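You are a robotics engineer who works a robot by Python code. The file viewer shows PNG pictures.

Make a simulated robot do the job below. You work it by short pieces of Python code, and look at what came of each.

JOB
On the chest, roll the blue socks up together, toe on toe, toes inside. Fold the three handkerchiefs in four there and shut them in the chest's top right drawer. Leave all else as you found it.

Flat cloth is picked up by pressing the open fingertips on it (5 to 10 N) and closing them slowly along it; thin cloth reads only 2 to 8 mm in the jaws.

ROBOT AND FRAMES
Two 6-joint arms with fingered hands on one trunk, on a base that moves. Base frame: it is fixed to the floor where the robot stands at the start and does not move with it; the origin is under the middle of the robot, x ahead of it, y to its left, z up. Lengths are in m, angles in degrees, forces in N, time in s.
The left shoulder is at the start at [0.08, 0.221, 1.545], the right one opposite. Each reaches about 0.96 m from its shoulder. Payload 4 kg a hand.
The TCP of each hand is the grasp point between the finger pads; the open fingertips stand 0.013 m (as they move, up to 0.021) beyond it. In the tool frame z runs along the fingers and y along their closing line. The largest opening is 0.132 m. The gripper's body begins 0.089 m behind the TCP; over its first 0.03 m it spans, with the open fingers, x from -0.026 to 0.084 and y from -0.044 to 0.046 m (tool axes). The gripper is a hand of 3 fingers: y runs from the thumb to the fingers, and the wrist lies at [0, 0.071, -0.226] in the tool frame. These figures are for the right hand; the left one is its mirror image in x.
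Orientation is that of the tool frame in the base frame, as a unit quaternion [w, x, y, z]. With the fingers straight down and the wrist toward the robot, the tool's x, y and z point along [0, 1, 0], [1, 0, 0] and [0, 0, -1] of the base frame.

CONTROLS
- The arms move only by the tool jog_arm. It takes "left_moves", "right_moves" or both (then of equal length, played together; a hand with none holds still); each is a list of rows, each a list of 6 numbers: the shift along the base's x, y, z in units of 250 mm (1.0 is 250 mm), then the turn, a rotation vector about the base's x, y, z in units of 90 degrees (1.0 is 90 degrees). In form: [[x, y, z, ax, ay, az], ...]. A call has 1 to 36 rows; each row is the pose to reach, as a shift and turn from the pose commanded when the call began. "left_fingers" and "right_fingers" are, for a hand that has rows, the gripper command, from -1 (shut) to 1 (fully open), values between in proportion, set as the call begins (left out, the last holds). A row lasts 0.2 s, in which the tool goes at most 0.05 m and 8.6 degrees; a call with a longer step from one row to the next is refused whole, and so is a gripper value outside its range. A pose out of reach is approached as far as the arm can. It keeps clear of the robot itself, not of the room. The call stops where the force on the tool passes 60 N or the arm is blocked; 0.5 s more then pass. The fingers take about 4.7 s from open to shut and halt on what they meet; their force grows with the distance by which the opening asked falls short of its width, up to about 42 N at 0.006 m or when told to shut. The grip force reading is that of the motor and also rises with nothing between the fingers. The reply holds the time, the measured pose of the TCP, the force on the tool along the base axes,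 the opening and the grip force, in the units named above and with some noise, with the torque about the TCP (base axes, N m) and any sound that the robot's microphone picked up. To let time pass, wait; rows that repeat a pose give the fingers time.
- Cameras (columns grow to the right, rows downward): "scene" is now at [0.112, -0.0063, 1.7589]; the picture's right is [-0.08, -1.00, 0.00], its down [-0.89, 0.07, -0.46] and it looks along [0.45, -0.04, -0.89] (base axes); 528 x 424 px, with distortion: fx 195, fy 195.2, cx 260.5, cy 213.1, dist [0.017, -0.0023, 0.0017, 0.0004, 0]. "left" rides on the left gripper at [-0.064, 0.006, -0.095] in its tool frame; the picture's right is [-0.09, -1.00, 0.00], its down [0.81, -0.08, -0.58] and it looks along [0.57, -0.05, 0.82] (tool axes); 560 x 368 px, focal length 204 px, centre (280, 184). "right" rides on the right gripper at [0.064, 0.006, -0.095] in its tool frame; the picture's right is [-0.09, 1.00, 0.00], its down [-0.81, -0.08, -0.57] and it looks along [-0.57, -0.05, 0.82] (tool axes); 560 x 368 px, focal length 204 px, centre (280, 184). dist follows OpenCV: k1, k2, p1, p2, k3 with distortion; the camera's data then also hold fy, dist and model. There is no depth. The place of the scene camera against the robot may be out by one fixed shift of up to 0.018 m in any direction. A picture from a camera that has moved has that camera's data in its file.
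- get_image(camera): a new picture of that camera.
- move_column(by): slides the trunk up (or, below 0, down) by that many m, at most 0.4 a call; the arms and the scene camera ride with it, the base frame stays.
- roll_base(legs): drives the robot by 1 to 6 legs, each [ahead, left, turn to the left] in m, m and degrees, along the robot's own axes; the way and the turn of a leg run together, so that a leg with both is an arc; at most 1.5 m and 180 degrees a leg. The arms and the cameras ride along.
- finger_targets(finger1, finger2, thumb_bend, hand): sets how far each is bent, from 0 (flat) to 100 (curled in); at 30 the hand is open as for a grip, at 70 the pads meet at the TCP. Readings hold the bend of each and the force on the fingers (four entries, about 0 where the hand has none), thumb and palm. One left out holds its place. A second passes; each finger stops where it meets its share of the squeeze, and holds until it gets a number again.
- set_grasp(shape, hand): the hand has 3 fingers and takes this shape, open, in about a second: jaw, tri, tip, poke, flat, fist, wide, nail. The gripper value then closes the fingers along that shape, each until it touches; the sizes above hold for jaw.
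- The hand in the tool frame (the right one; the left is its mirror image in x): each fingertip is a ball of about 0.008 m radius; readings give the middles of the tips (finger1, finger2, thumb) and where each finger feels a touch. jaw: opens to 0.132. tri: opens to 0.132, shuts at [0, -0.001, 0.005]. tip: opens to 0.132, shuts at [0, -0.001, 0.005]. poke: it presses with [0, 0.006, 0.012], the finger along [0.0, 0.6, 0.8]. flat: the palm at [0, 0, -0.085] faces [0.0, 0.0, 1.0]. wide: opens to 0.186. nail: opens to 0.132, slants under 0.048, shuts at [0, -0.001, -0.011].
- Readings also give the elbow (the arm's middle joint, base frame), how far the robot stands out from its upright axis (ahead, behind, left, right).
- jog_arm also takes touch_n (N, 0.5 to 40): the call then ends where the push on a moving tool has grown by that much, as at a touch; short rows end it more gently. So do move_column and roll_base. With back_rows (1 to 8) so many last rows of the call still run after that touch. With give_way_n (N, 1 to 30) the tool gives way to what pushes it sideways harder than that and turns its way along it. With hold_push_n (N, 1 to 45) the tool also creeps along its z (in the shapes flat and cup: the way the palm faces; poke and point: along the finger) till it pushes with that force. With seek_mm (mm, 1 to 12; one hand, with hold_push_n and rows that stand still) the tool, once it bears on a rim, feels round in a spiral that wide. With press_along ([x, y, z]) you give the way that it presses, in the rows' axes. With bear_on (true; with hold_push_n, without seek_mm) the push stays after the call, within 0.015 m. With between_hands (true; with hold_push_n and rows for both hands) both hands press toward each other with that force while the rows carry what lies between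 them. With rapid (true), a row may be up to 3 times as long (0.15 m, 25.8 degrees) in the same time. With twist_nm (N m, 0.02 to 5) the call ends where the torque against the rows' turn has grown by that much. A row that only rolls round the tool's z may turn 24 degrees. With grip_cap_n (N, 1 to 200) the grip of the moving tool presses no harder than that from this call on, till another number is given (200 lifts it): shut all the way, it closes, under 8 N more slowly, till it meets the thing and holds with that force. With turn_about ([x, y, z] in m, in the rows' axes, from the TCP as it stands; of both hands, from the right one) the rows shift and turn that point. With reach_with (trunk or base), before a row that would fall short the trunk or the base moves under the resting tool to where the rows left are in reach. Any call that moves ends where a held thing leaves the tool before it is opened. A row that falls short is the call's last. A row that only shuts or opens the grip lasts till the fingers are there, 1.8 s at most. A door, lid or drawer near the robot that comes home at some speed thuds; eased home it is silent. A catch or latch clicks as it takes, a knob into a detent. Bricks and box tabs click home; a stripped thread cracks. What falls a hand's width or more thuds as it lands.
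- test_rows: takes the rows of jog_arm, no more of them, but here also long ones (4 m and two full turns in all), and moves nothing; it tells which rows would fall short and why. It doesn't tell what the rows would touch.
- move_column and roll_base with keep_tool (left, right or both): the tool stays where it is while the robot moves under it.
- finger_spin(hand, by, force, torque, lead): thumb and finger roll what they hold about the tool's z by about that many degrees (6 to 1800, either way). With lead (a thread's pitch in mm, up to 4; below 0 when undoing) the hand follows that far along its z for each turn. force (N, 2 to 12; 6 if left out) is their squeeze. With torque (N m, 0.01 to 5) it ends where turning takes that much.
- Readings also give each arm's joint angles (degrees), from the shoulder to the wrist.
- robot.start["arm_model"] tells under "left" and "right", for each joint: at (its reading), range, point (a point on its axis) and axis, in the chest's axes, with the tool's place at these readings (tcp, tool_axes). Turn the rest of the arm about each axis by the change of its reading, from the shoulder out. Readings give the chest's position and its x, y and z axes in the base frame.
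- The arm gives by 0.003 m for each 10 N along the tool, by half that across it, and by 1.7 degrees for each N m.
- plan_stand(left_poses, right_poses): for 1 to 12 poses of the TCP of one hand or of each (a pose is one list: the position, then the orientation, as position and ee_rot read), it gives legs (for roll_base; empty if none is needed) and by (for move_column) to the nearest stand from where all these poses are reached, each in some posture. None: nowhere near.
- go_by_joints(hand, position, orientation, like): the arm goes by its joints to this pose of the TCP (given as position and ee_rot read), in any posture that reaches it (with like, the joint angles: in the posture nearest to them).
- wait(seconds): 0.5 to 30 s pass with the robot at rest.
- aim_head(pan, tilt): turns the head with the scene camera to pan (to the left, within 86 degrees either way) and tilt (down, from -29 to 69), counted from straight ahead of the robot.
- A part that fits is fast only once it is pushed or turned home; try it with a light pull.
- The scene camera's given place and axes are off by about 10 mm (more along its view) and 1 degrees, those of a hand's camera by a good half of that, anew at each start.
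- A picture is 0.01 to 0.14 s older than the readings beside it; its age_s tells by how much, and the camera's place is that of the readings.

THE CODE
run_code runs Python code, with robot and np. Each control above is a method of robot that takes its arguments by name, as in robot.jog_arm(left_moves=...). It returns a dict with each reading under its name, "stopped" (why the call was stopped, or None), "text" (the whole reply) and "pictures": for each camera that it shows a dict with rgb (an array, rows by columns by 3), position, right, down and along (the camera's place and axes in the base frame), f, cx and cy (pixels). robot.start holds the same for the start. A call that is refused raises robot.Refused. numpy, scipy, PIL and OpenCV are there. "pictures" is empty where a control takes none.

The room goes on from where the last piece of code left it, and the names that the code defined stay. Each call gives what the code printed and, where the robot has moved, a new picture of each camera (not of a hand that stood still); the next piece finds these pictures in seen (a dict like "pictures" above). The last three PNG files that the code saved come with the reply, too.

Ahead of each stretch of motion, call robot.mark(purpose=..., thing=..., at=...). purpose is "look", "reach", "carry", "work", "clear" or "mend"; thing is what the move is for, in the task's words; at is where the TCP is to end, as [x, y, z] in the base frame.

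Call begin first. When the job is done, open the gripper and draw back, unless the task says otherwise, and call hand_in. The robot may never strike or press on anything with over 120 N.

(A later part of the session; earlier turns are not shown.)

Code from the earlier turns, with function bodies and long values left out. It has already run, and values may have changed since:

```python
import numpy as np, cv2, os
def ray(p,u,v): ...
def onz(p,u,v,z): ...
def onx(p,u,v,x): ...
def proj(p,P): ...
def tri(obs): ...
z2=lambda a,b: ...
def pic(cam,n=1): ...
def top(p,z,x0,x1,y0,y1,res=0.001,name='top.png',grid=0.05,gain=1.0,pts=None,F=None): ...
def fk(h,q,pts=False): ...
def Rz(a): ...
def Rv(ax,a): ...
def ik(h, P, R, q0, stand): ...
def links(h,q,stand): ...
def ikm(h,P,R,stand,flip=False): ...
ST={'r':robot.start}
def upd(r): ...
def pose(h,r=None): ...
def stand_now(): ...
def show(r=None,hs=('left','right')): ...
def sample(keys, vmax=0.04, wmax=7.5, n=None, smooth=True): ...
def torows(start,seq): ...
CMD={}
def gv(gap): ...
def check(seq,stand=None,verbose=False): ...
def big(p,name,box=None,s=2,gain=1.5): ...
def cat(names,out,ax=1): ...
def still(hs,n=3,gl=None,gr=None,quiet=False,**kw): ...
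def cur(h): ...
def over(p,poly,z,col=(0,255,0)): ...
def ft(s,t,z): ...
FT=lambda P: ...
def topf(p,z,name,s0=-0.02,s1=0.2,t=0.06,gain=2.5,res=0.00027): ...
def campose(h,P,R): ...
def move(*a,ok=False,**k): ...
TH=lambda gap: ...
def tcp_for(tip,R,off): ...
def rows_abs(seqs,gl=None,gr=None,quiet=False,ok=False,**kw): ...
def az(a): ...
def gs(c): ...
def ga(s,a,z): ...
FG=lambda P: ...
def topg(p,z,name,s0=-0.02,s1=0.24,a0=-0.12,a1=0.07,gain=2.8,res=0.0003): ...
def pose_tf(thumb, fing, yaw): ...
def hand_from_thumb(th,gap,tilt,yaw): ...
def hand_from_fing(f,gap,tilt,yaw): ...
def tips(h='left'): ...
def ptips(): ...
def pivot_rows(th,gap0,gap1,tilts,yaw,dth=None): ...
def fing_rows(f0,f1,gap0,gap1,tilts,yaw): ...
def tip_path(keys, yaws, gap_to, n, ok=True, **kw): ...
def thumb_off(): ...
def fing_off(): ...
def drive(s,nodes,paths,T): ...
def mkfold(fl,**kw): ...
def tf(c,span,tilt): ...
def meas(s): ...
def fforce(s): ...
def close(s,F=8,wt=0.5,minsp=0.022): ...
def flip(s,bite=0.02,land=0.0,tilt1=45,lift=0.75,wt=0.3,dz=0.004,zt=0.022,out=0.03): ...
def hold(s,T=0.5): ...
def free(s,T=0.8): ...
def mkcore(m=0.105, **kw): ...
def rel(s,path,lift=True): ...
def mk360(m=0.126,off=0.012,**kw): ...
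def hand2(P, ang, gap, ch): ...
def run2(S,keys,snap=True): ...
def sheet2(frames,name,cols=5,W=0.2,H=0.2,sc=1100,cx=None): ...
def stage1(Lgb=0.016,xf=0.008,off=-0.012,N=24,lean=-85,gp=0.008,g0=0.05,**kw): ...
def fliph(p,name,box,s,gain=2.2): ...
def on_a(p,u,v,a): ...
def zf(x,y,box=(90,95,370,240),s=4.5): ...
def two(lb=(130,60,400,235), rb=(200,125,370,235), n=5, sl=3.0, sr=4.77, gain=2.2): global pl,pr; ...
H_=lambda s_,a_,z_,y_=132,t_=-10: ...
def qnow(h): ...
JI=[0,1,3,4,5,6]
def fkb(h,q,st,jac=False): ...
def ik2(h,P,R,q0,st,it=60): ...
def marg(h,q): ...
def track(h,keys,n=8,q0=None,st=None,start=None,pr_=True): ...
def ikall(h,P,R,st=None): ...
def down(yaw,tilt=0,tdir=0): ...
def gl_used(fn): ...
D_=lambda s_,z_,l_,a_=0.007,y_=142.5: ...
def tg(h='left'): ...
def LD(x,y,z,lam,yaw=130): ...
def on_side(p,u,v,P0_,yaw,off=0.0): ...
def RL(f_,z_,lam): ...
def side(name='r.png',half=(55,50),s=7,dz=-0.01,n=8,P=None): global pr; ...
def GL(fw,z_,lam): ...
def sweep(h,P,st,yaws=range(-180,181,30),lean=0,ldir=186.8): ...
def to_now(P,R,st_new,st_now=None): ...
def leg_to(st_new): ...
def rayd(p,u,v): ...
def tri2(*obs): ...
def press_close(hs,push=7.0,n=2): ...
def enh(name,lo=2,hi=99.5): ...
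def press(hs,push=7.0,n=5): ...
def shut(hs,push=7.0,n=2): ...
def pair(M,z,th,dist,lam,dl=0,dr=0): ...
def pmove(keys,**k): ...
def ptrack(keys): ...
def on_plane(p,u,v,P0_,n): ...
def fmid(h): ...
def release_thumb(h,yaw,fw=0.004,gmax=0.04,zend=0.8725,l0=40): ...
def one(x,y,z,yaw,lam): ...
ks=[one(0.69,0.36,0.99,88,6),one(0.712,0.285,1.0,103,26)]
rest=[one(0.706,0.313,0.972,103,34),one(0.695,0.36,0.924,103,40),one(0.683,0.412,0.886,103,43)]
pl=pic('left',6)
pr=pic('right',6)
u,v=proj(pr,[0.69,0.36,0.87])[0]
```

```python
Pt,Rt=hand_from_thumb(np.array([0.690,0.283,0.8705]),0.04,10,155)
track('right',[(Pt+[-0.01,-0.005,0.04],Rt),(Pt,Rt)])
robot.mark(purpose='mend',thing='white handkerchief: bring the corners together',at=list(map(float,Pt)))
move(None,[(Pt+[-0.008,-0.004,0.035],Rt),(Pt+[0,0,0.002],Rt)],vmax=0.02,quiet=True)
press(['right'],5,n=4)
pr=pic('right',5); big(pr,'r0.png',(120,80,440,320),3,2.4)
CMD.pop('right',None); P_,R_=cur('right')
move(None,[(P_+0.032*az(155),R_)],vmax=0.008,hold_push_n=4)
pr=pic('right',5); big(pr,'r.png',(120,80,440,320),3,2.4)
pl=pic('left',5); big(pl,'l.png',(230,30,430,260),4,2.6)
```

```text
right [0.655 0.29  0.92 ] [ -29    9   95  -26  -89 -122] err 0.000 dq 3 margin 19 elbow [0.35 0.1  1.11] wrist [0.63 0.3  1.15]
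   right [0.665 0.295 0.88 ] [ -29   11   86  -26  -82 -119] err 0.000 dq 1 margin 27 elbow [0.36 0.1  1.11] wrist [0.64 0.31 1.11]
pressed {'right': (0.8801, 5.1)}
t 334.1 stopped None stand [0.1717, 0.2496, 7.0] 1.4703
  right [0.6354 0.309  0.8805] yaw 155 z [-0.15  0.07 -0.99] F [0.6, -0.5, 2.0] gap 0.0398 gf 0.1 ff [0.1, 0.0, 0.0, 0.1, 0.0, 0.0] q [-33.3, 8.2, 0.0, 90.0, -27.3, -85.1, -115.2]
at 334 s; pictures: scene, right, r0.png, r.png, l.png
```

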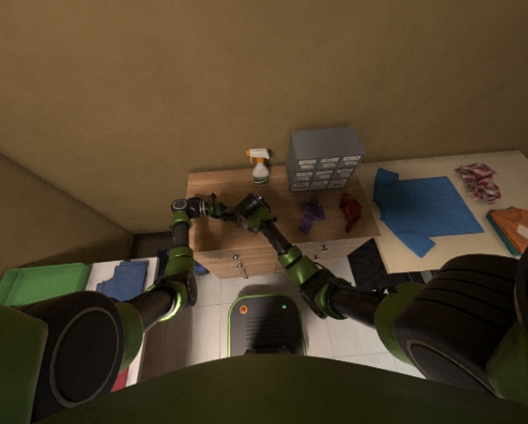

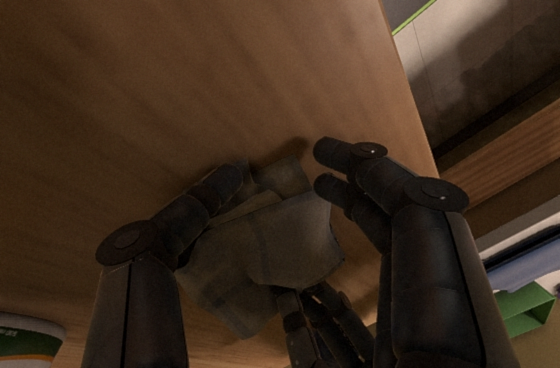

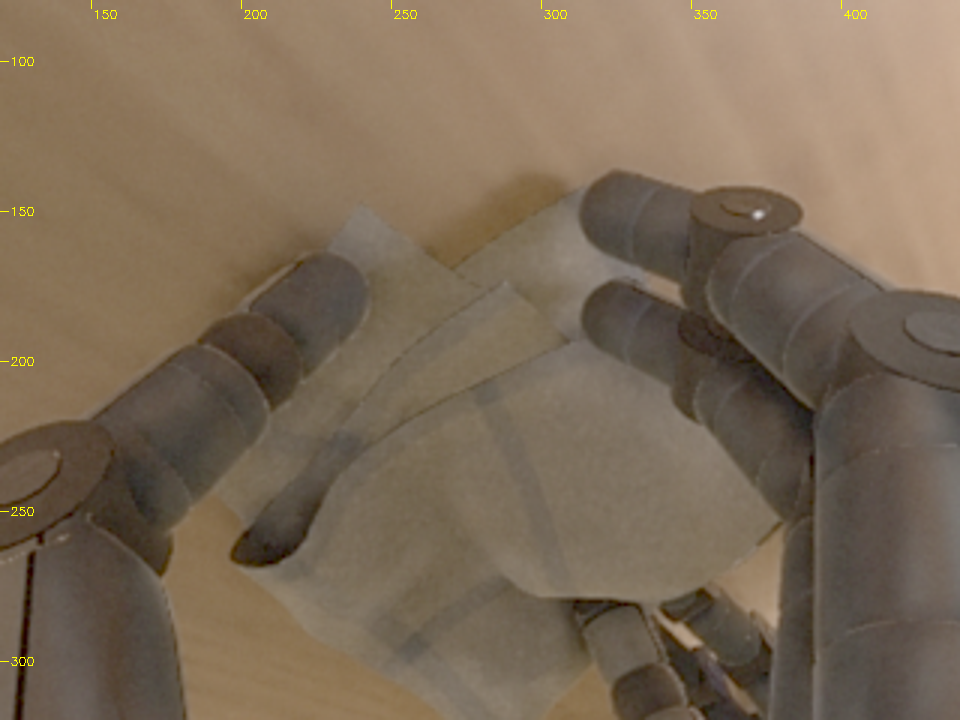

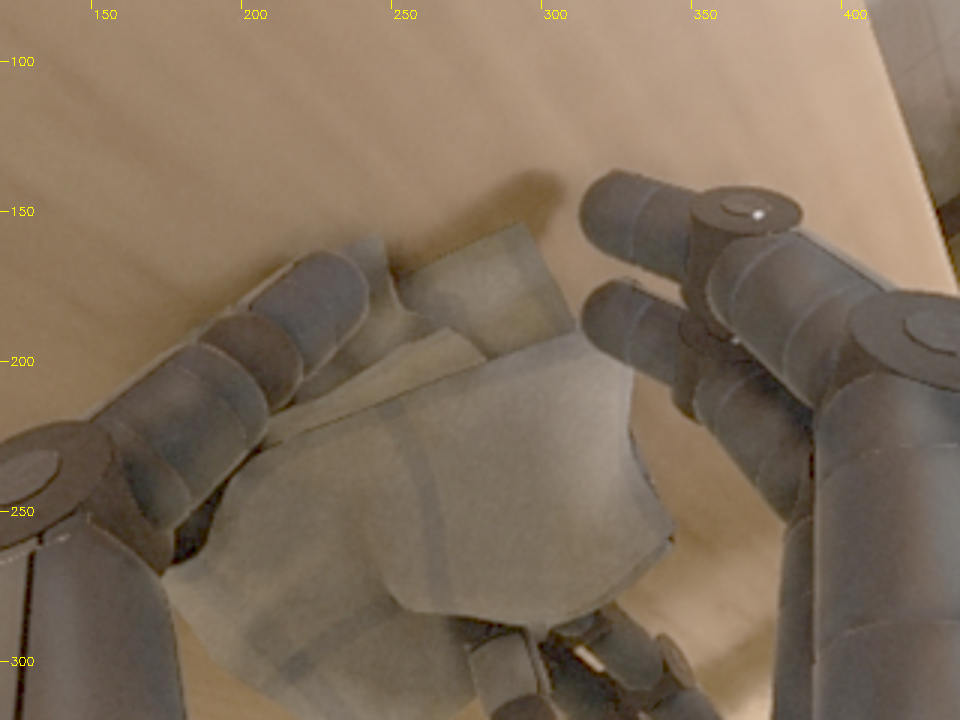

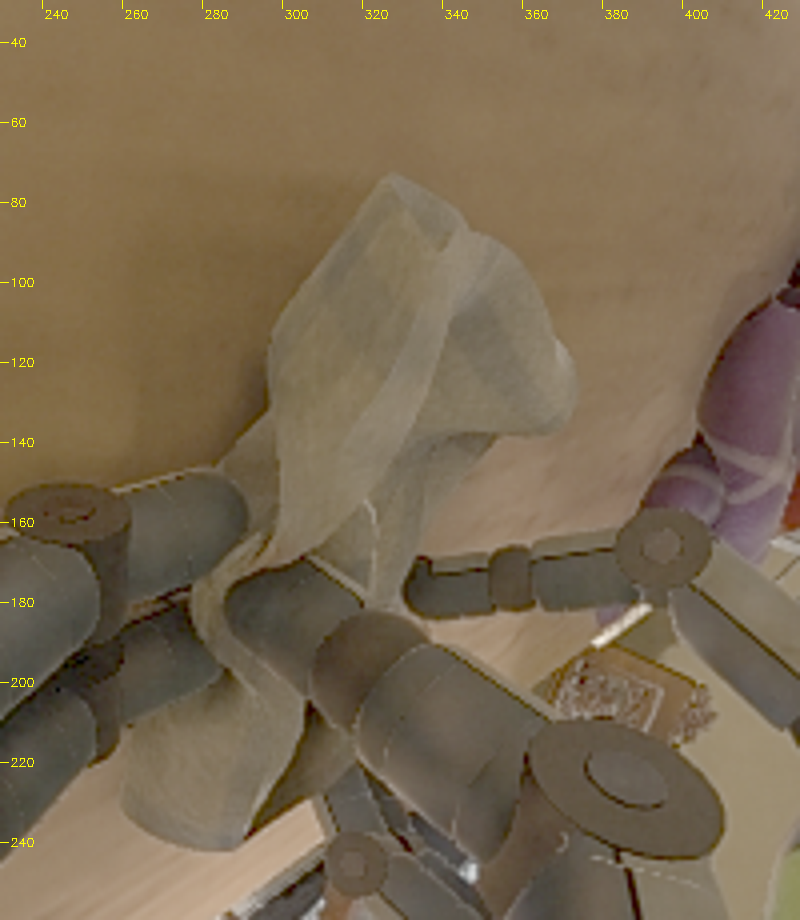

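```python
import time
ps=pic('scene',3); pl=pic('left',3); pr=pic('right',3)
big(ps,'s.png',None,2,1.5)
big(pl,'l.png',None,2,2.0); big(pr,'r.png',None,2,2.0)
show()
```

```text
t 334.1 stopped None stand [0.1717, 0.2496, 7.0] 1.4703
  left [0.6829 0.4119 0.8863] yaw 103 z [ 0.16 -0.67 -0.73] F [-1.2, -1.2, -1.4] gap 0.0 gf 20.1 ff [0.0, 0.0, 0.0, 0.1, 0.0, 0.0] q [10.9, 10.7, 0.0, 67.8, 82.3, -93.2, 77.5]
  right [0.6354 0.309  0.8805] yaw 155 z [-0.15  0.07 -0.99] F [0.6, -0.5, 2.0] gap 0.0398 gf 0.1 ff [0.1, 0.0, 0.0, 0.1, 0.0, 0.0] q [-33.3, 8.2, 0.0, 90.0, -27.3, -85.1, -115.2]
at 334 s; pictures: s.png, l.png, r.png
```

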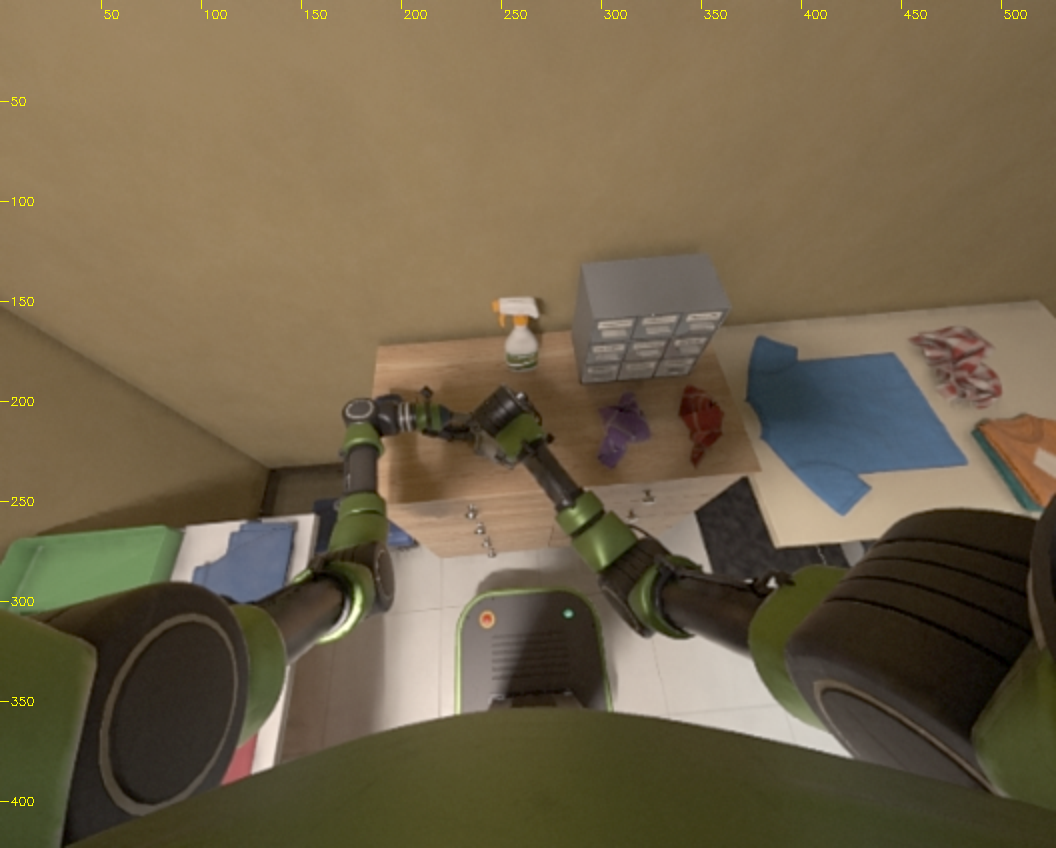

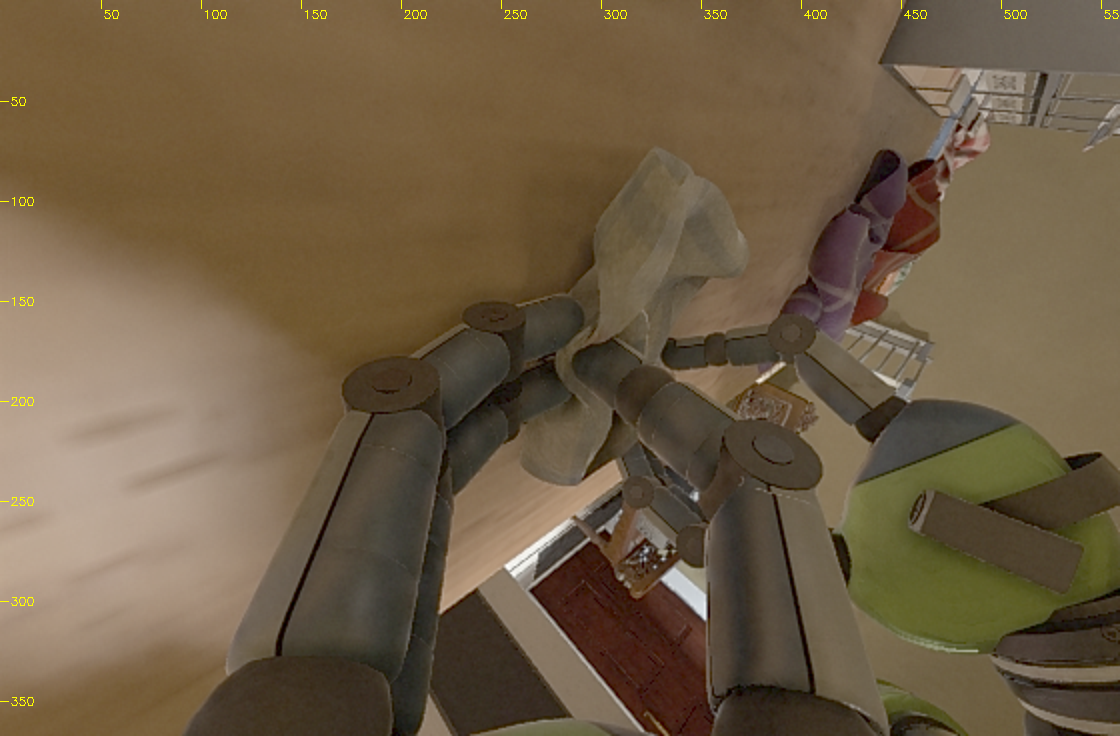

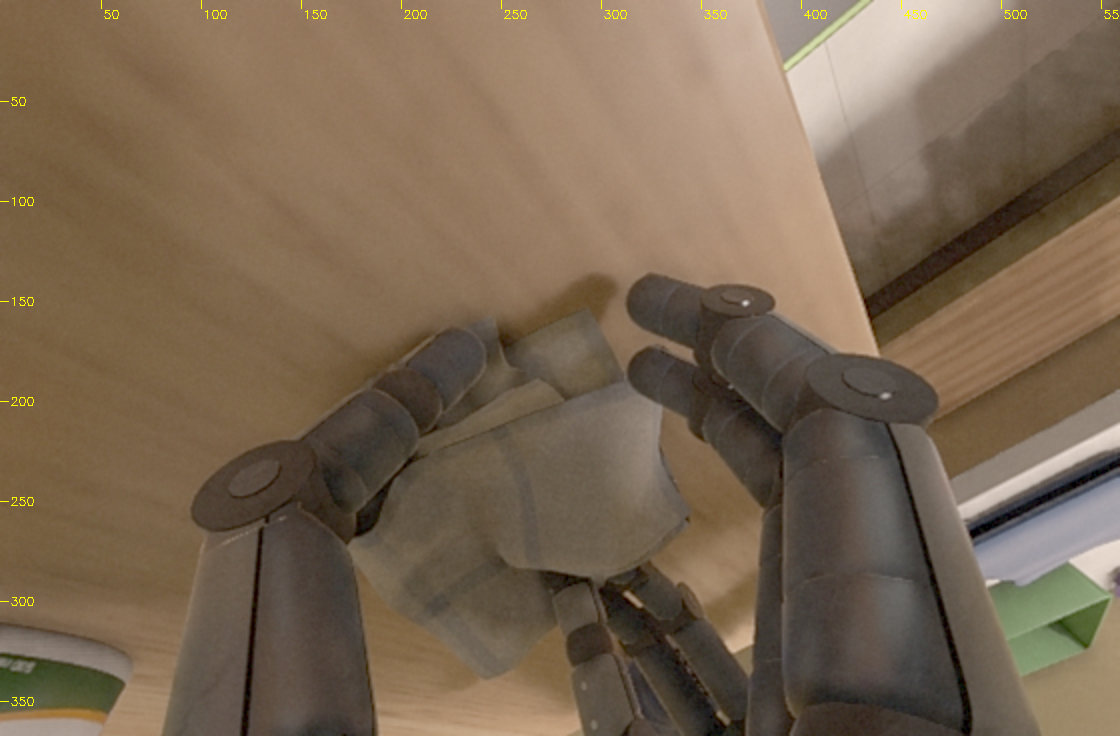

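```python
T=tips('left'); print(np.round(T,4))
th0=T[2]
tl=[-39,-31,-23,-17,-12,-8,-5,-4,-3]
zs=np.linspace(th0[2],0.8765,9+1)[1:]
seq=[]
for k,t_ in enumerate(tl):
    u=(k+1)/9
    th=np.r_[th0[:2]-0.028*u*az(100)[:2],zs[k]]
    seq.append(hand_from_thumb(th,0.0056*(k+1),t_,103))
    P,R=seq[-1]; g_=0.0056*(k+1)
    print(np.round(P,4),'thumb',np.round(th,4),'fing',np.round(P+R@np.array([0,g_/2+0.0078,0.0052]),4))
```

```text
[[0.6943 0.4127 0.8813]
 [0.6713 0.4071 0.8815]
 [0.6857 0.4024 0.8908]]
[0.6836 0.4107 0.8852] thumb [0.6862 0.3993 0.8892] fing [0.6825 0.4156 0.8745]
[0.6835 0.4104 0.8839] thumb [0.6868 0.3962 0.8876] fing [0.6815 0.419  0.8725]
[0.6834 0.4102 0.8833] thumb [0.6873 0.3932 0.886 ] fing [0.6805 0.4228 0.8722]
[0.6833 0.41   0.8827] thumb [0.6878 0.3901 0.8844] fing [0.6795 0.4262 0.8722]
[0.6832 0.4097 0.8823] thumb [0.6884 0.3871 0.8829] fing [0.6786 0.4294 0.8727]
[0.6831 0.4093 0.882 ] thumb [0.6889 0.384  0.8813] fing [0.6778 0.4323 0.8734]
[0.683  0.4089 0.8815] thumb [0.6895 0.3809 0.8797] fing [0.677  0.435  0.8739]
[0.6829 0.4085 0.8802] thumb [0.69   0.3779 0.8781] fing [0.6762 0.4375 0.8729]
[0.6829 0.4081 0.879 ] thumb [0.6905 0.3748 0.8765] fing [0.6755 0.4399 0.8721]
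at 334 s; pictures: none, as the robot has not moved
```

```python
robot.mark(purpose='clear',thing='white handkerchief',at=[0.683,0.408,0.879])
seq=[(P+np.array([0,0,0.0008]),R) for P,R in seq]
# fingers open at 0.028 m/s -> 0.0056 a row
r=rows_abs({'left':seq},gl=0.05)
print(np.round(tips('left'),4))
pl=pic('left',2); pr=pic('right',2); big(pl,'l.png',None,2,2.0); big(pr,'r.png',None,2,2.0)
```

```text
t 336.4 stopped None stand [0.1717, 0.2496, 7.0] 1.4703
  left [0.6837 0.408  0.8799] yaw 103 z [ 0.01 -0.06 -1.  ] F [-0.7, 0.1, -0.2] gap 0.051 gf 0.0 ff [0.1, 0.0, 0.0, 0.0, 0.1, 0.1] q [-5.5, 9.4, 0.0, 86.2, 42.5, -86.1, 101.9]
[[0.6884 0.443  0.8733]
 [0.665  0.4377 0.873 ]
 [0.6911 0.375  0.8782]]
at 336 s; pictures: scene, left, l.png, r.png
```

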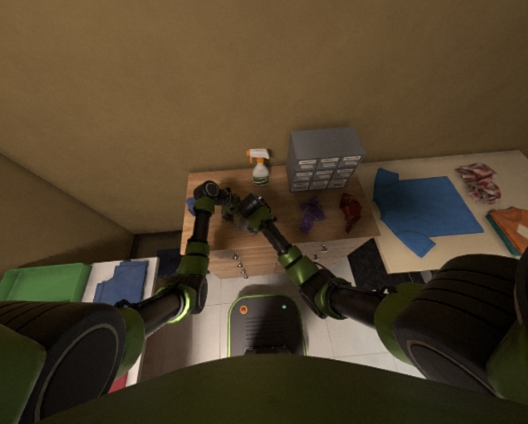

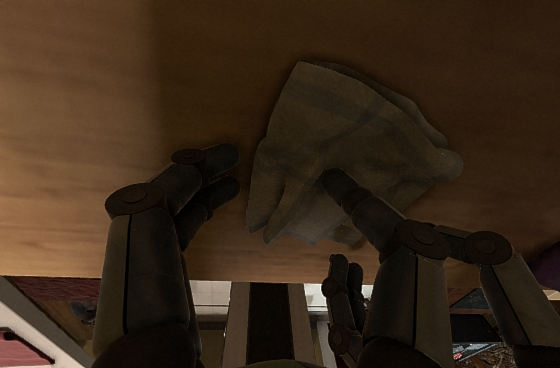

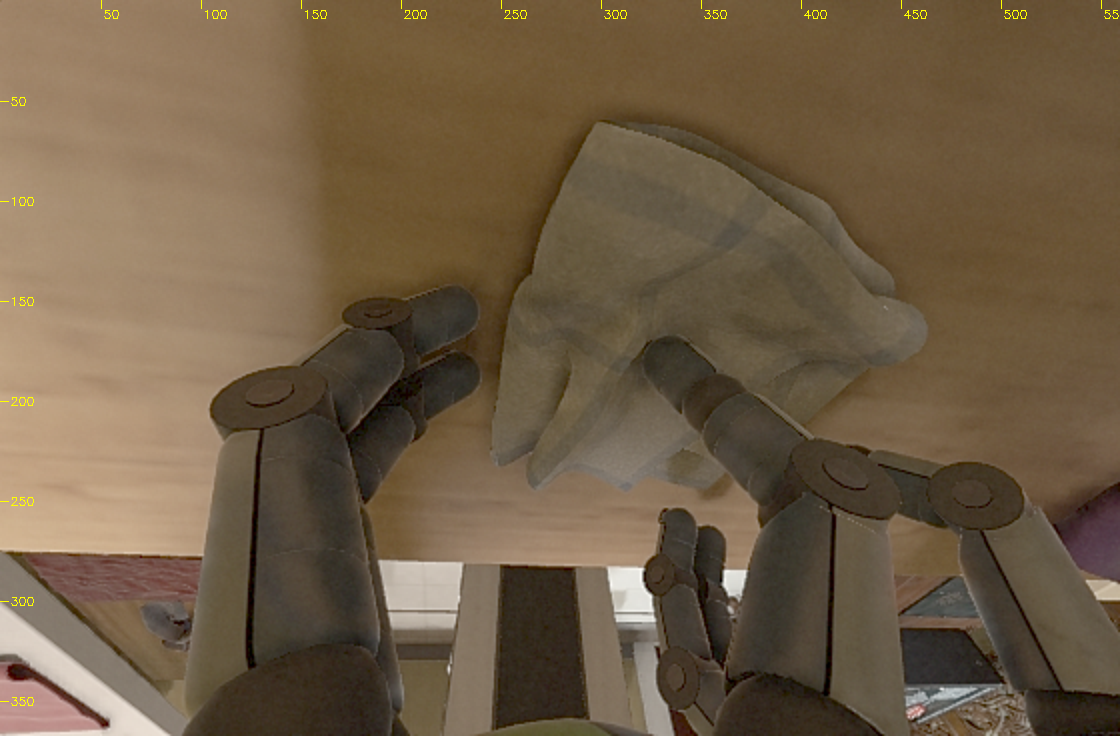

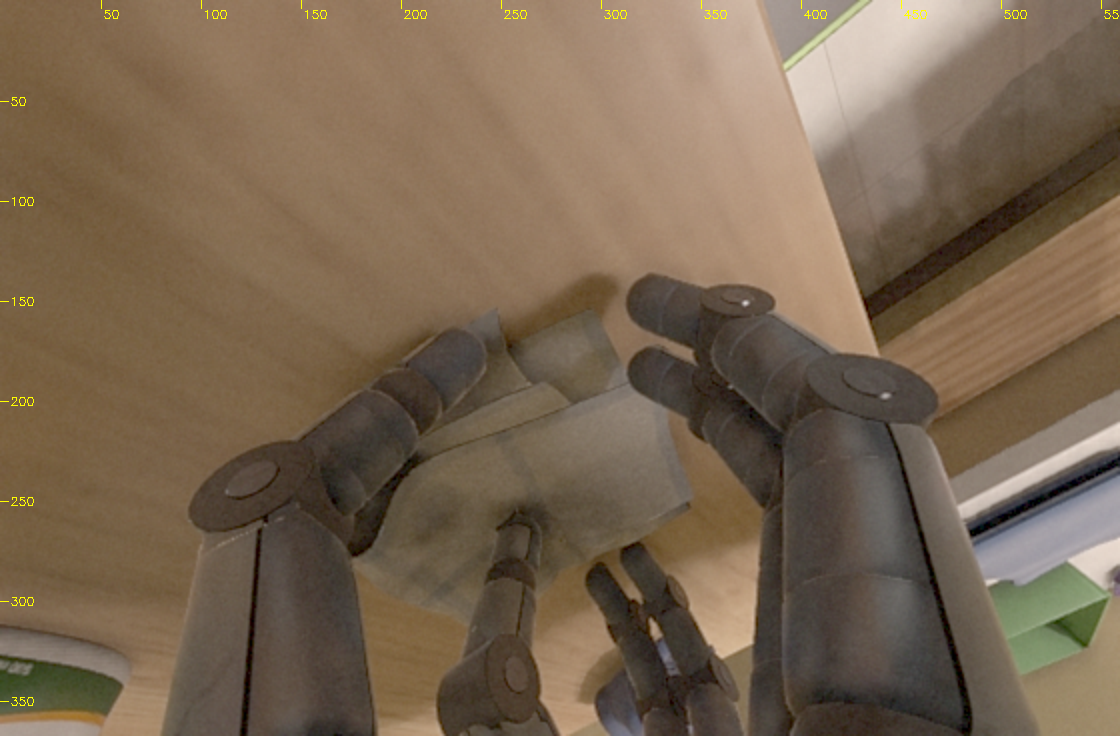

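```python
CMD.pop('right',None)
robot.mark(purpose='clear',thing='white handkerchief',at=[0.67,0.44,0.97])
Pl,Rl=cur('left'); Pr,Rr=cur('right')
r=move([(Pl+[0,0,0.03],Rl),(np.array([0.665,0.44,0.965]),down(103))],[(Pr+[0,0,0.03],Rr),(np.array([0.635,0.25,0.965]),down(155))],gl=0.07,gr=0.07)
ps=pic('scene',3); pl=pic('left',3); pr=pic('right',3)
top(pl,0.865,0.56,0.82,0.22,0.50,0.0004,'a.png',0.02,2.2); top(pr,0.865,0.56,0.82,0.22,0.50,0.0004,'b.png',0.02,2.2); cat(['a.png','b.png'],'t.png')
big(pl,'l.png',(150,0,560,368),2.5,2.2); big(pr,'r.png',(100,100,450,368),3,2.2)
```

```text
t 337.9 stopped None stand [0.1718, 0.2496, 7.0] 1.4703
  left [0.6659 0.4401 0.9655] yaw 103 z [ 0. -0. -1.] F [-0.6, 0.3, -0.1] gap 0.0689 gf 0.0 ff [0.1, 0.1, 0.0, 0.1, 0.1, 0.0] q [-2.8, 8.8, 0.0, 102.1, 40.5, -100.2, 109.9]
  right [0.6354 0.2503 0.9651] yaw 155 z [ 0.  0. -1.] F [-0.3, 0.2, 0.2] gap 0.0694 gf 0.0 ff [0.0, 0.0, 0.0, 0.0, 0.1, 0.1] q [-32.1, 1.6, 0.0, 110.7, -35.3, -91.4, -123.8]
at 338 s; pictures: scene, right, left, t.png, l.png, r.png
```

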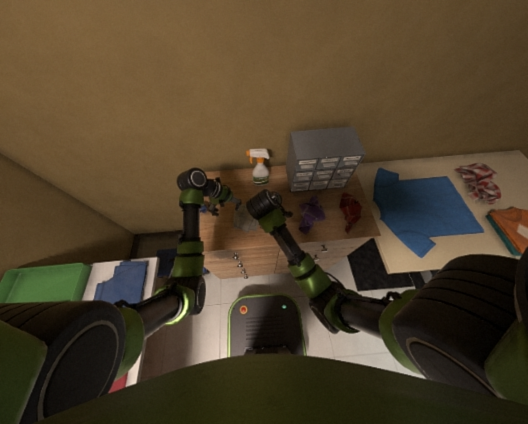

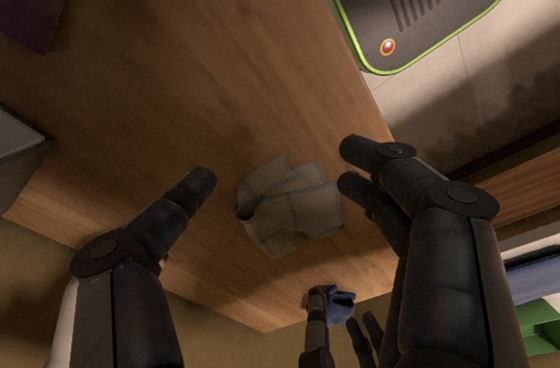

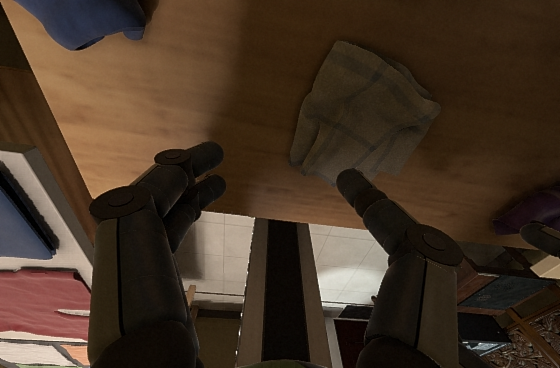

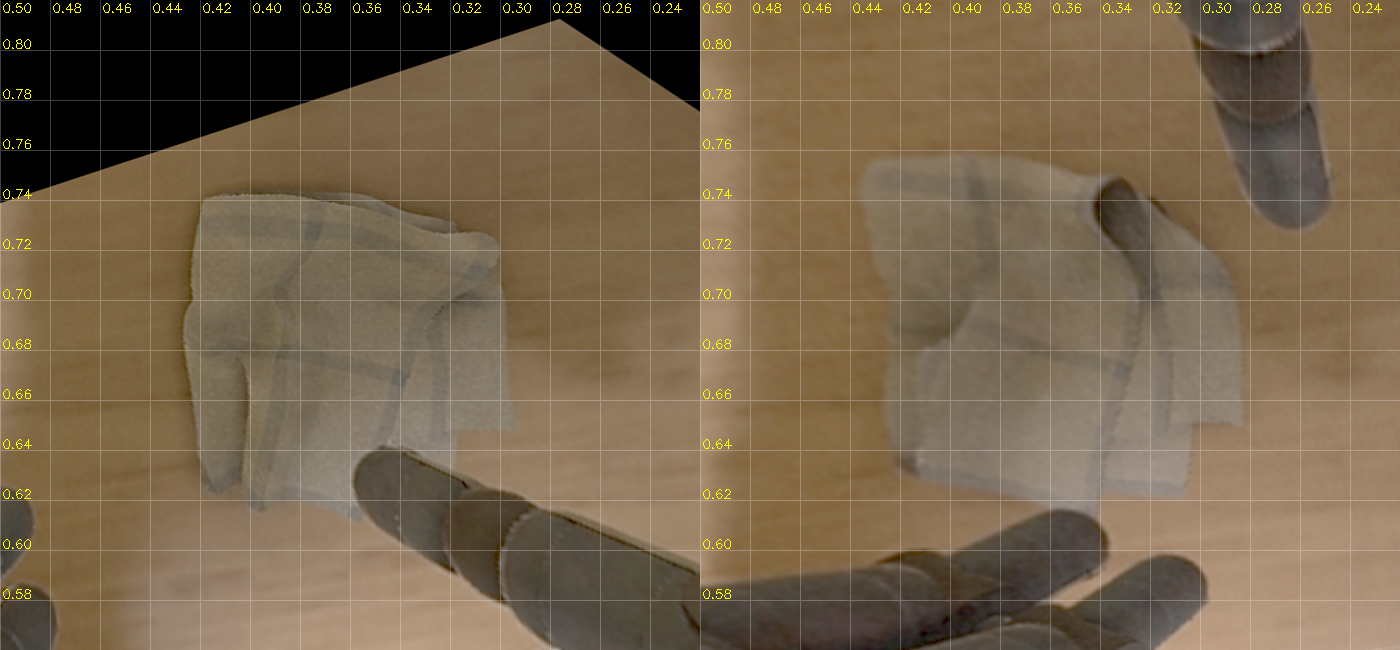

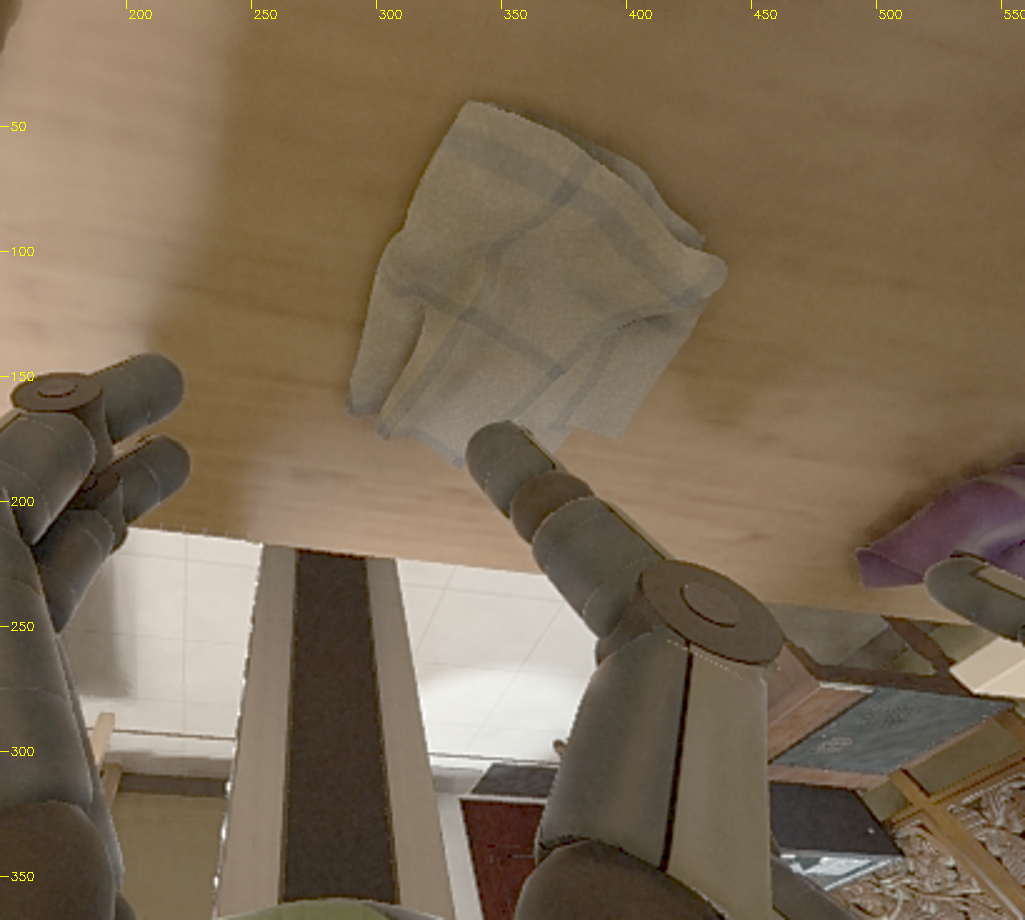

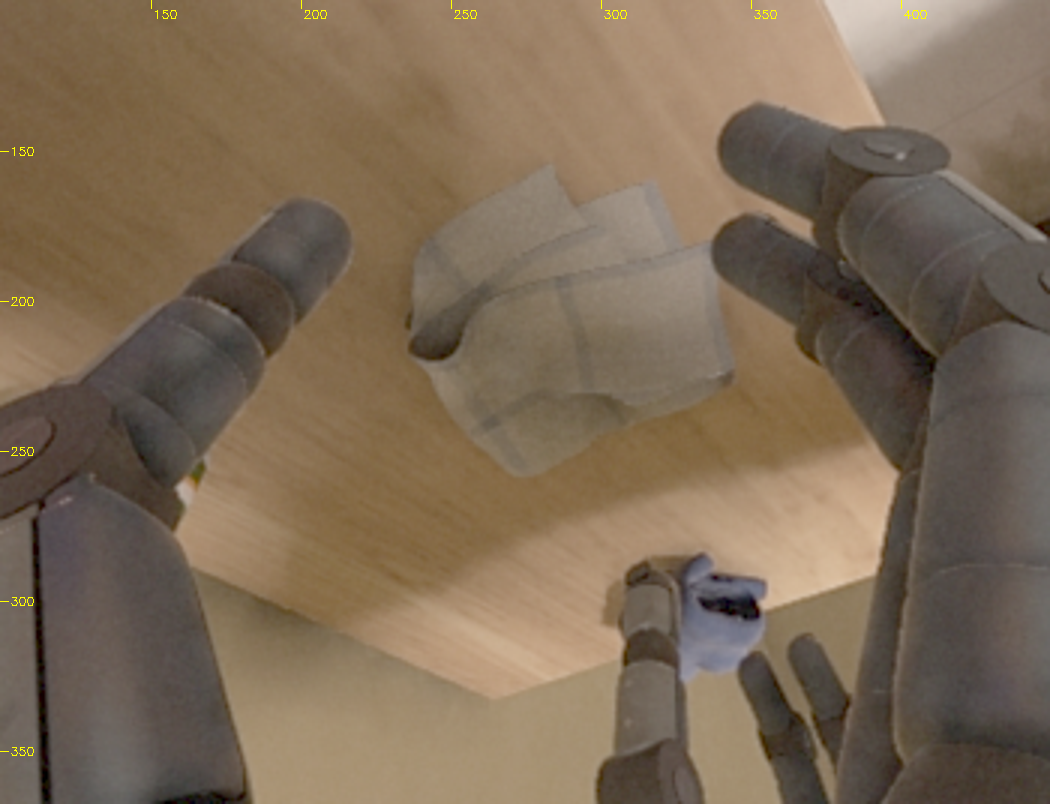

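```python
ps=pic('scene',8)
top(ps,0.868,0.50,0.92,-0.28,0.20,0.0006,'a.png',0.05,2.0)
big(ps,'b.png',(285,180,385,250),10,2.0)
print(ST['r']['text'])
am=robot.start['arm_model']
for h in ('left','right'):
    print(h,[ (j.get('name'),j['range']) for j in am[h]['joints']] if 'joints' in am[h] else am[h])
```

```text
time: 337.9
left_position: [0.6659, 0.4401, 0.9655]
left_ee_rot: [0.001, -0.111, 0.994, -0.002]
left_wrist_force: [-0.6, 0.3, -0.1]
left_torque: [-0.03, -0.09, -0.02]
left_finger_gap: 0.0689
left_gripper_force: 0.0
left_shape: jaw
left_bend: [49.0, 49.0, 49.0]
left_finger forces: [0.1, 0.1, 0.0, 0.1, 0.1, 0.0]
left_fingertips: [[-0.0121, 0.043, 0.0048], [0.0121, 0.0425, 0.0052], [-0.0005, -0.0437, 0.0045]]
left_joint angles: [-2.8, 8.8, 0.0, 102.1, 40.5, -100.2, 109.9]
left_elbow: [0.314, 0.485, 1.106]
right_position: [0.6354, 0.2503, 0.9651]
right_ee_rot: [0.001, -0.54, 0.842, 0.0]
right_wrist_force: [-0.3, 0.2, 0.2]
right_torque: [-0.05, -0.03, 0.0]
right_finger_gap: 0.0694
right_gripper_force: 0.0
right_shape: jaw
right_bend: [49.0, 49.0, 49.0]
right_finger forces: [0.0, 0.0, 0.0, 0.0, 0.1, 0.1]
right_fingertips: [[0.0116, 0.0418, 0.006], [-0.0122, 0.0418, 0.0045], [0.0, -0.0439, 0.0037]]
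right_joint angles: [-32.1, 1.6, 0.0, 110.7, -35.3, -91.4, -123.8]
right_elbow: [0.311, 0.071, 1.097]
left joints allow a turn about the tool's z of: [20.0, -60.0]
right joints allow a turn about the tool's z of: [40.0, -40.0]
trunk travel left (down, up): [-0.723, 0.117]
robot x, y, heading: [0.1718, 0.2496, 7.0]
stands out: [0.61, 0.29, 0.3, 0.32]
chest position: [0.1706, 0.2506, 1.4703]
chest axes: [[0.9927, 0.121, -0.0024], [-0.121, 0.9927, -0.0004], [0.0023, 0.0007, 1.0]]
head pan, tilt: [-4.5, 62.8]
left {'at': [-12.2, 4.28, 0.0, 72.05, 8.62, -115.23, 13.15], 'range': [[-107.0, 107.0], [-66.0, 124.0], [0.0, 0.0], [2.0, 147.0], [-164.0, 164.0], [-115.0, 115.0], [-172.0, 172.0]], 'point': [[0.0765, 0.2211, 0.1039], [0.0768, 0.2211, 0.0003], [0.0852, 0.2193, -0.1119], [0.1419, 0.2071, -0.3707], [0.2372, 0.1865, -0.4332], [0.4582, 0.1388, -0.4877], [0.4135, 0.1387, -0.5416]], 'axis': [[-0.0021, 0.0001, 1.0], [-0.2113, -0.9774, -0.0003], [0.0, 0.0, 0.0], [-0.2113, -0.9774, -0.0003], [-0.9502, 0.2053, 0.2343], [-0.1745, -0.9738, 0.1455], [0.6385, 0.0005, 0.7696]], 'slides': [False, False, False, False, False, False, False], 'tcp': [0.3888, 0.1387, -0.7137], 'tool_axes': [[-0.0005, 1.0, -0.0003], [1.0, 0.0005, 0.0056], [0.0056, -0.0003, -1.0]]}
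right {'at': [-1.66, 11.88, 0.0, 62.56, 1.16, -114.33, 1.72], 'range': [[-107.0, 107.0], [-66.0, 124.0], [0.0, 0.0], [2.0, 147.0], [-164.0, 164.0], [-115.0, 115.0], [-172.0, 172.0]], 'point': [[0.0765, -0.2206, 0.1039], [0.0768, -0.2206, 0.0003], [0.1002, -0.22, -0.1097], [0.1918, -0.2174, -0.3586], [0.2872, -0.2146, -0.4243], [0.5113, -0.2081, -0.4862], [0.4665, -0.2081, -0.54]], 'axis': [[0.0021, -0.0001, -1.0], [0.0289, -0.9996, 0.0002], [0.0, 0.0, 0.0], [0.0289, -0.9996, 0.0002], [0.9635, 0.0278, -0.2662], [0.0235, -0.9995, -0.0193], [-0.6399, -0.0002, -0.7685]], 'slides': [False, False, False, False, False, False, False], 'tcp': [0.4414, -0.2081, -0.7121], 'tool_axes': [[-0.0004, 1.0, 0.0001], [1.0, 0.0004, 0.0038], [0.0038, 0.0001, -1.0]]}
at 338 s; pictures: a.png, b.png
```

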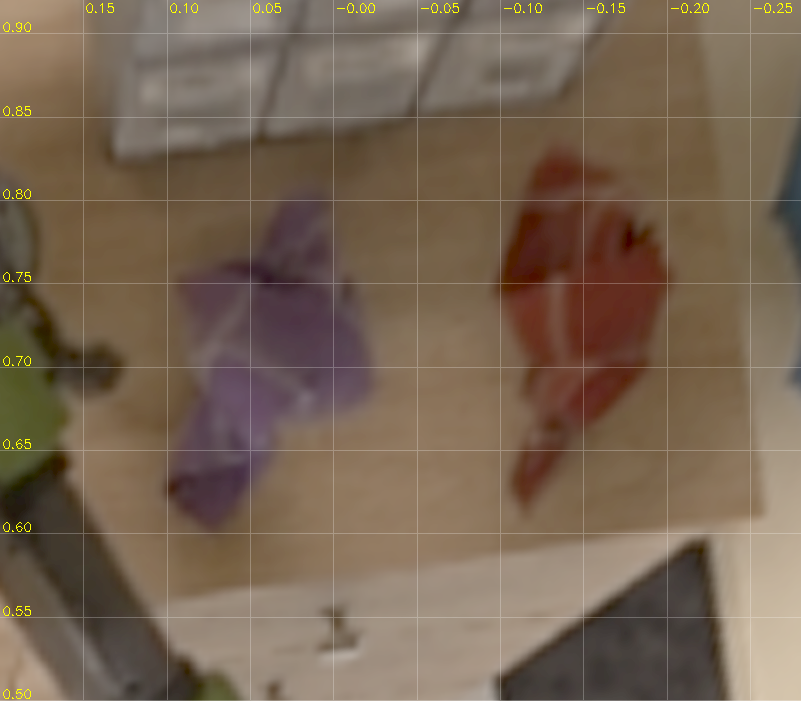

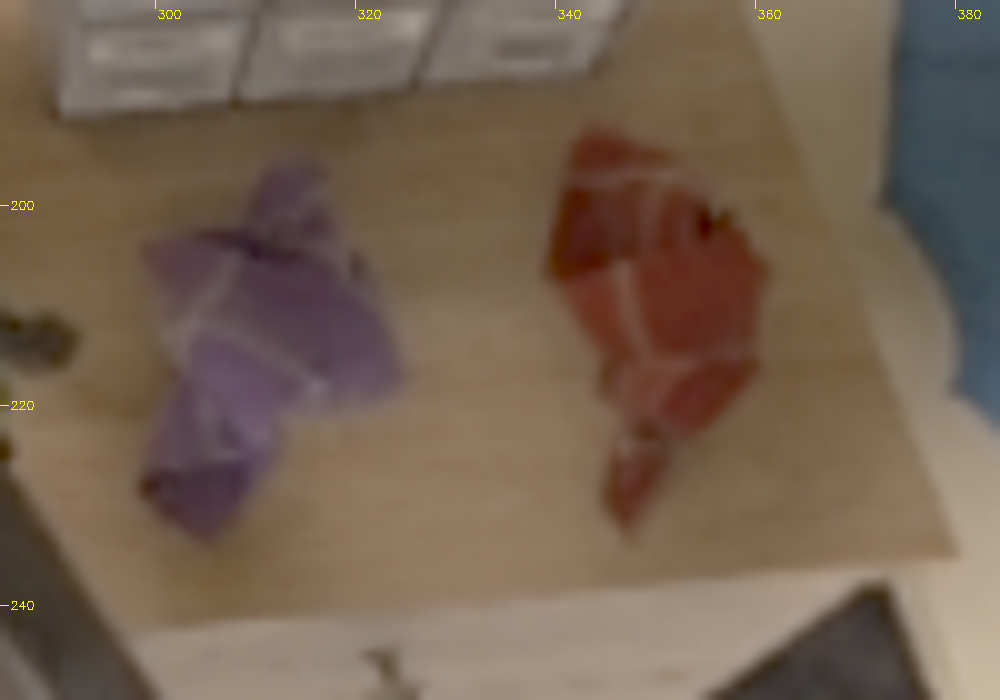

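```python
CA=6.8; CO=np.array([0.497,0.640,0]); 
def cf(d,s,z=0.858): return CO+d*az(CA)-s*az(CA+90)+np.array([0,0,z])
def fc(P): v=np.r_[np.array(P,float)[:2],0]-CO; return np.array([v@az(CA),-v@az(CA+90)])
def hp(d,s,z,yaw,lam):
    P=cf(d,s,z); return one(P[0],P[1],P[2],yaw+CA,lam)
```

```text
at 338 s; pictures: none, as the robot has not moved
```

```python
def scan(h,d,s,z,yaws,lams,st=None):
    st=st or stand_now()
    print(h,'d',d,'s',s,'z',z)
    for lam in lams:
        out=[]
        for yw in yaws:
            P,R=hp(d,s,z,yw,lam); so=ikall(h,P,R,st)
            if so:
                q=so[0]; out.append('%d:[%d %d %d %d %d %d]m%d'%(yw,*q[JI],marg(h,q)))
            else: out.append('%d:none'%yw)
        print('  lam',lam,' | '.join(out))
for back in (0,0.10):
    st=list(stand_now()); st[0]-=back*np.cos(np.radians(7)); st[1]-=back*np.sin(np.radians(7)); st=tuple(st)
    print('BACK',back)
    scan('left',-0.018,0.22,0.858,(120,135,150,165,180),(45,60,75,90),st)
    scan('left',0.19,0.22,0.878,(120,135,150,165,180),(-20,0,20),st)
    scan('right',-0.018,0.44,0.858,(180,195,210,225,240),(45,60,75,90),st)
    scan('right',0.19,0.44,0.878,(180,195,210,225,240),(-20,0,20),st)
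```

```text
BACK 0
left d -0.018 s 0.22 z 0.858
  lam 45 120:[27 -24 95 86 -85 71]m29 | 135:[23 -31 99 93 -68 68]m34 | 150:[6 -37 101 113 -40 55]m28 | 165:[-28 -38 102 -147 -24 -28]m16 | 180:[-54 -34 100 -100 -55 -64]m31
  lam 60 120:[33 -19 81 97 -97 62]m17 | 135:[31 -27 86 105 -84 56]m30 | 150:[16 -34 88 126 -62 41]m31 | 165:[-32 -35 89 -156 -49 -18]m7 | 180:[-64 -31 87 -112 -74 -51]m34
  lam 75 120:[35 -12 62 106 -109 54]m5 | 135:[34 -20 68 115 -99 47]m15 | 150:[19 -27 71 136 -83 32]m27 | 165:[-34 -28 71 -161 -74 -13]m2 | 180:[-67 -24 70 -123 -92 -41]m22
  lam 90 120:[32 0 32 112 -123 40]m-8 | 135:[29 -9 42 124 -115 35]m0 | 150:[13 -15 46 146 -105 21]m9 | 165:[-31 -17 47 -167 -100 -8]m-3 | 180:[-62 -12 45 -133 -110 -30]m4
left d 0.19 s 0.22 z 0.878
  lam -20 120:[-12 18 75 14 -80 131]m34 | 135:[-11 18 74 11 -77 145]m26 | 150:[-11 19 74 6 -74 160]m11 | 165:[-11 19 74 1 -73 175]m-3 | 180:[-10 19 74 -3 -74 -168]m3
  lam 0 120:[-4 10 84 33 -73 120]m41 | 135:[-5 8 87 26 -65 136]m35 | 150:[-8 6 89 16 -59 154]m17 | 165:[-10 6 90 3 -56 174]m-2 | 180:[-12 6 90 -9 -57 -164]m7
  lam 20 120:[4 5 85 57 -68 104]m46 | 135:[1 0 91 50 -54 116]m55 | 150:[-3 -3 94 36 -40 136]m35 | 165:[-9 -4 96 9 -32 169]m2 | 180:[-15 -4 95 -23 -34 -152]m19
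right d -0.018 s 0.44 z 0.858
  lam 45 180:[-63 -30 99 -95 -63 -68]m35 | 195:[-45 -36 101 -118 -35 -53]m29 | 210:[-14 -37 101 141 -25 34]m22 | 225:[9 -33 100 100 -54 65]m32 | 240:[17 -26 96 89 -76 71]m38
  lam 60 180:[-71 -27 85 -108 -79 -55]m35 | 195:[-53 -33 88 -133 -57 -37]m30 | 210:[-9 -34 88 153 -49 21]m10 | 225:[17 -29 86 114 -73 51]m36 | 240:[24 -22 83 101 -89 60]m25
  lam 75 180:[-73 -20 68 -118 -95 -45]m19 | 195:[-55 -26 71 -142 -79 -28]m21 | 210:[-8 -27 71 159 -73 15]m4 | 225:[20 -22 69 124 -90 41]m24 | 240:[26 -15 64 111 -103 51]m11
  lam 90 180:[-69 -8 41 -128 -112 -33]m2 | 195:[-51 -14 46 -151 -102 -18]m12 | 210:[-11 -15 46 165 -99 9]m-1 | 225:[15 -11 43 135 -109 29]m5 | 240:[22 -2 35 119 -118 38]m-3
right d 0.19 s 0.44 z 0.878
  lam -20 180:[-14 20 72 -5 -73 -164]m7 | 195:[-14 20 72 0 -73 179]m-7 | 210:[-15 20 72 5 -73 164]m7 | 225:[-15 20 73 10 -76 149]m22 | 240:[-15 19 73 14 -79 134]m35
  lam 0 180:[-17 7 88 -12 -58 -159]m12 | 195:[-14 7 89 0 -56 179]m-7 | 210:[-12 7 88 13 -58 159]m12 | 225:[-10 8 87 24 -63 140]m31 | 240:[-8 10 84 32 -70 124]m44
  lam 20 180:[-20 -2 94 -30 -37 -144]m27 | 195:[-14 -3 95 0 -31 179]m-7 | 210:[-8 -2 94 30 -37 143]m28 | 225:[-3 0 91 47 -50 121]m50 | 240:[0 4 85 55 -64 107]m50
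BACK 0.1
left d -0.018 s 0.22 z 0.858
  lam 45 120:[17 -11 85 88 -77 75]m37 | 135:[13 -18 91 94 -58 73]m47 | 150:[3 -23 95 108 -35 64]m42 | 165:[-12 -26 96 170 -14 8]m-6 | 180:[-29 -24 95 -112 -31 -61]m41
  lam 60 120:[22 -7 71 102 -87 63]m27 | 135:[18 -15 78 111 -71 56]m43 | 150:[7 -21 82 131 -52 41]m32 | 165:[-12 -24 84 175 -40 3]m-11 | 180:[-32 -22 83 -136 -50 -37]m27
  lam 75 120:[23 0 49 113 -101 51]m13 | 135:[19 -8 59 124 -88 44]m26 | 150:[8 -15 64 144 -74 29]m19 | 165:[-12 -18 66 177 -66 2]m-13 | 180:[-33 -16 65 -148 -72 -26]m15
  lam 90 120:none | 135:[17 9 18 132 -113 26]m1 | 150:[6 -1 34 152 -101 19]m11 | 165:[-12 -5 38 177 -96 1]m-13 | 180:[-32 -2 35 -155 -100 -17]m8
left d 0.19 s 0.22 z 0.878
  lam -20 120:[-10 39 42 16 -68 125]m40 | 135:[-9 39 41 12 -64 140]m31 | 150:[-9 39 40 7 -61 156]m15 | 165:[-9 40 40 2 -60 173]m-1 | 180:[-9 40 40 -3 -60 -169]m2
  lam 0 120:[-3 27 59 35 -67 115]m47 | 135:[-4 25 63 28 -59 131]m40 | 150:[-6 23 66 18 -53 150]m21 | 165:[-8 22 67 5 -50 171]m0 | 180:[-10 22 67 -8 -51 -166]m5
  lam 20 120:[3 22 62 59 -64 98]m50 | 135:[0 16 70 53 -51 112]m59 | 150:[-2 12 75 39 -38 132]m39 | 165:[-7 10 78 13 -29 164]m7 | 180:[-12 10 77 -20 -31 -156]m15
right d -0.018 s 0.44 z 0.858
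  lam 45 180:[-37 -21 94 -104 -39 -67]m44 | 195:[-23 -25 95 -148 -16 -30]m15 | 210:[-6 -24 95 118 -26 56]m41 | 225:[5 -19 92 97 -50 71]m46 | 240:[11 -12 86 90 -70 75]m44
  lam 60 180:[-41 -19 81 -127 -55 -45]m36 | 195:[-24 -23 83 -165 -40 -12]m-1 | 210:[-4 -22 82 143 -46 31]m20 | 225:[9 -16 79 117 -64 52]m46 | 240:[15 -9 72 105 -81 61]m33
  lam 75 180:[-43 -13 63 -140 -76 -32]m23 | 195:[-24 -16 65 -170 -66 -8]m-6 | 210:[-3 -15 65 154 -70 21]m9 | 225:[10 -10 60 131 -82 39]m32 | 240:[16 -1 52 117 -96 49]m18
  lam 90 180:[-40 1 31 -148 -103 -21]m11 | 195:[-24 -3 36 -172 -97 -5]m-8 | 210:[-4 -2 35 160 -99 13]m3 | 225:[8 5 24 139 -108 25]m6 | 240:none
right d 0.19 s 0.44 z 0.878
  lam -20 180:[-12 41 37 -4 -59 -166]m5 | 195:[-12 41 36 1 -58 177]m-5 | 210:[-12 41 37 6 -60 160]m11 | 225:[-12 41 37 11 -62 144]m27 | 240:[-13 40 39 15 -66 128]m37
  lam 0 180:[-13 23 66 -11 -51 -161]m10 | 195:[-11 23 66 2 -50 176]m-4 | 210:[-9 24 65 16 -52 154]m17 | 225:[-8 25 62 26 -57 135]m36 | 240:[-6 28 58 34 -64 118]m50
  lam 20 180:[-16 12 76 -26 -32 -148]m23 | 195:[-11 11 77 5 -28 173]m-1 | 210:[-6 12 75 35 -35 138]m33 | 225:[-3 16 70 51 -47 116]m55 | 240:[0 21 62 58 -60 101]m54
at 338 s; pictures: none, as the robot has not moved
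```

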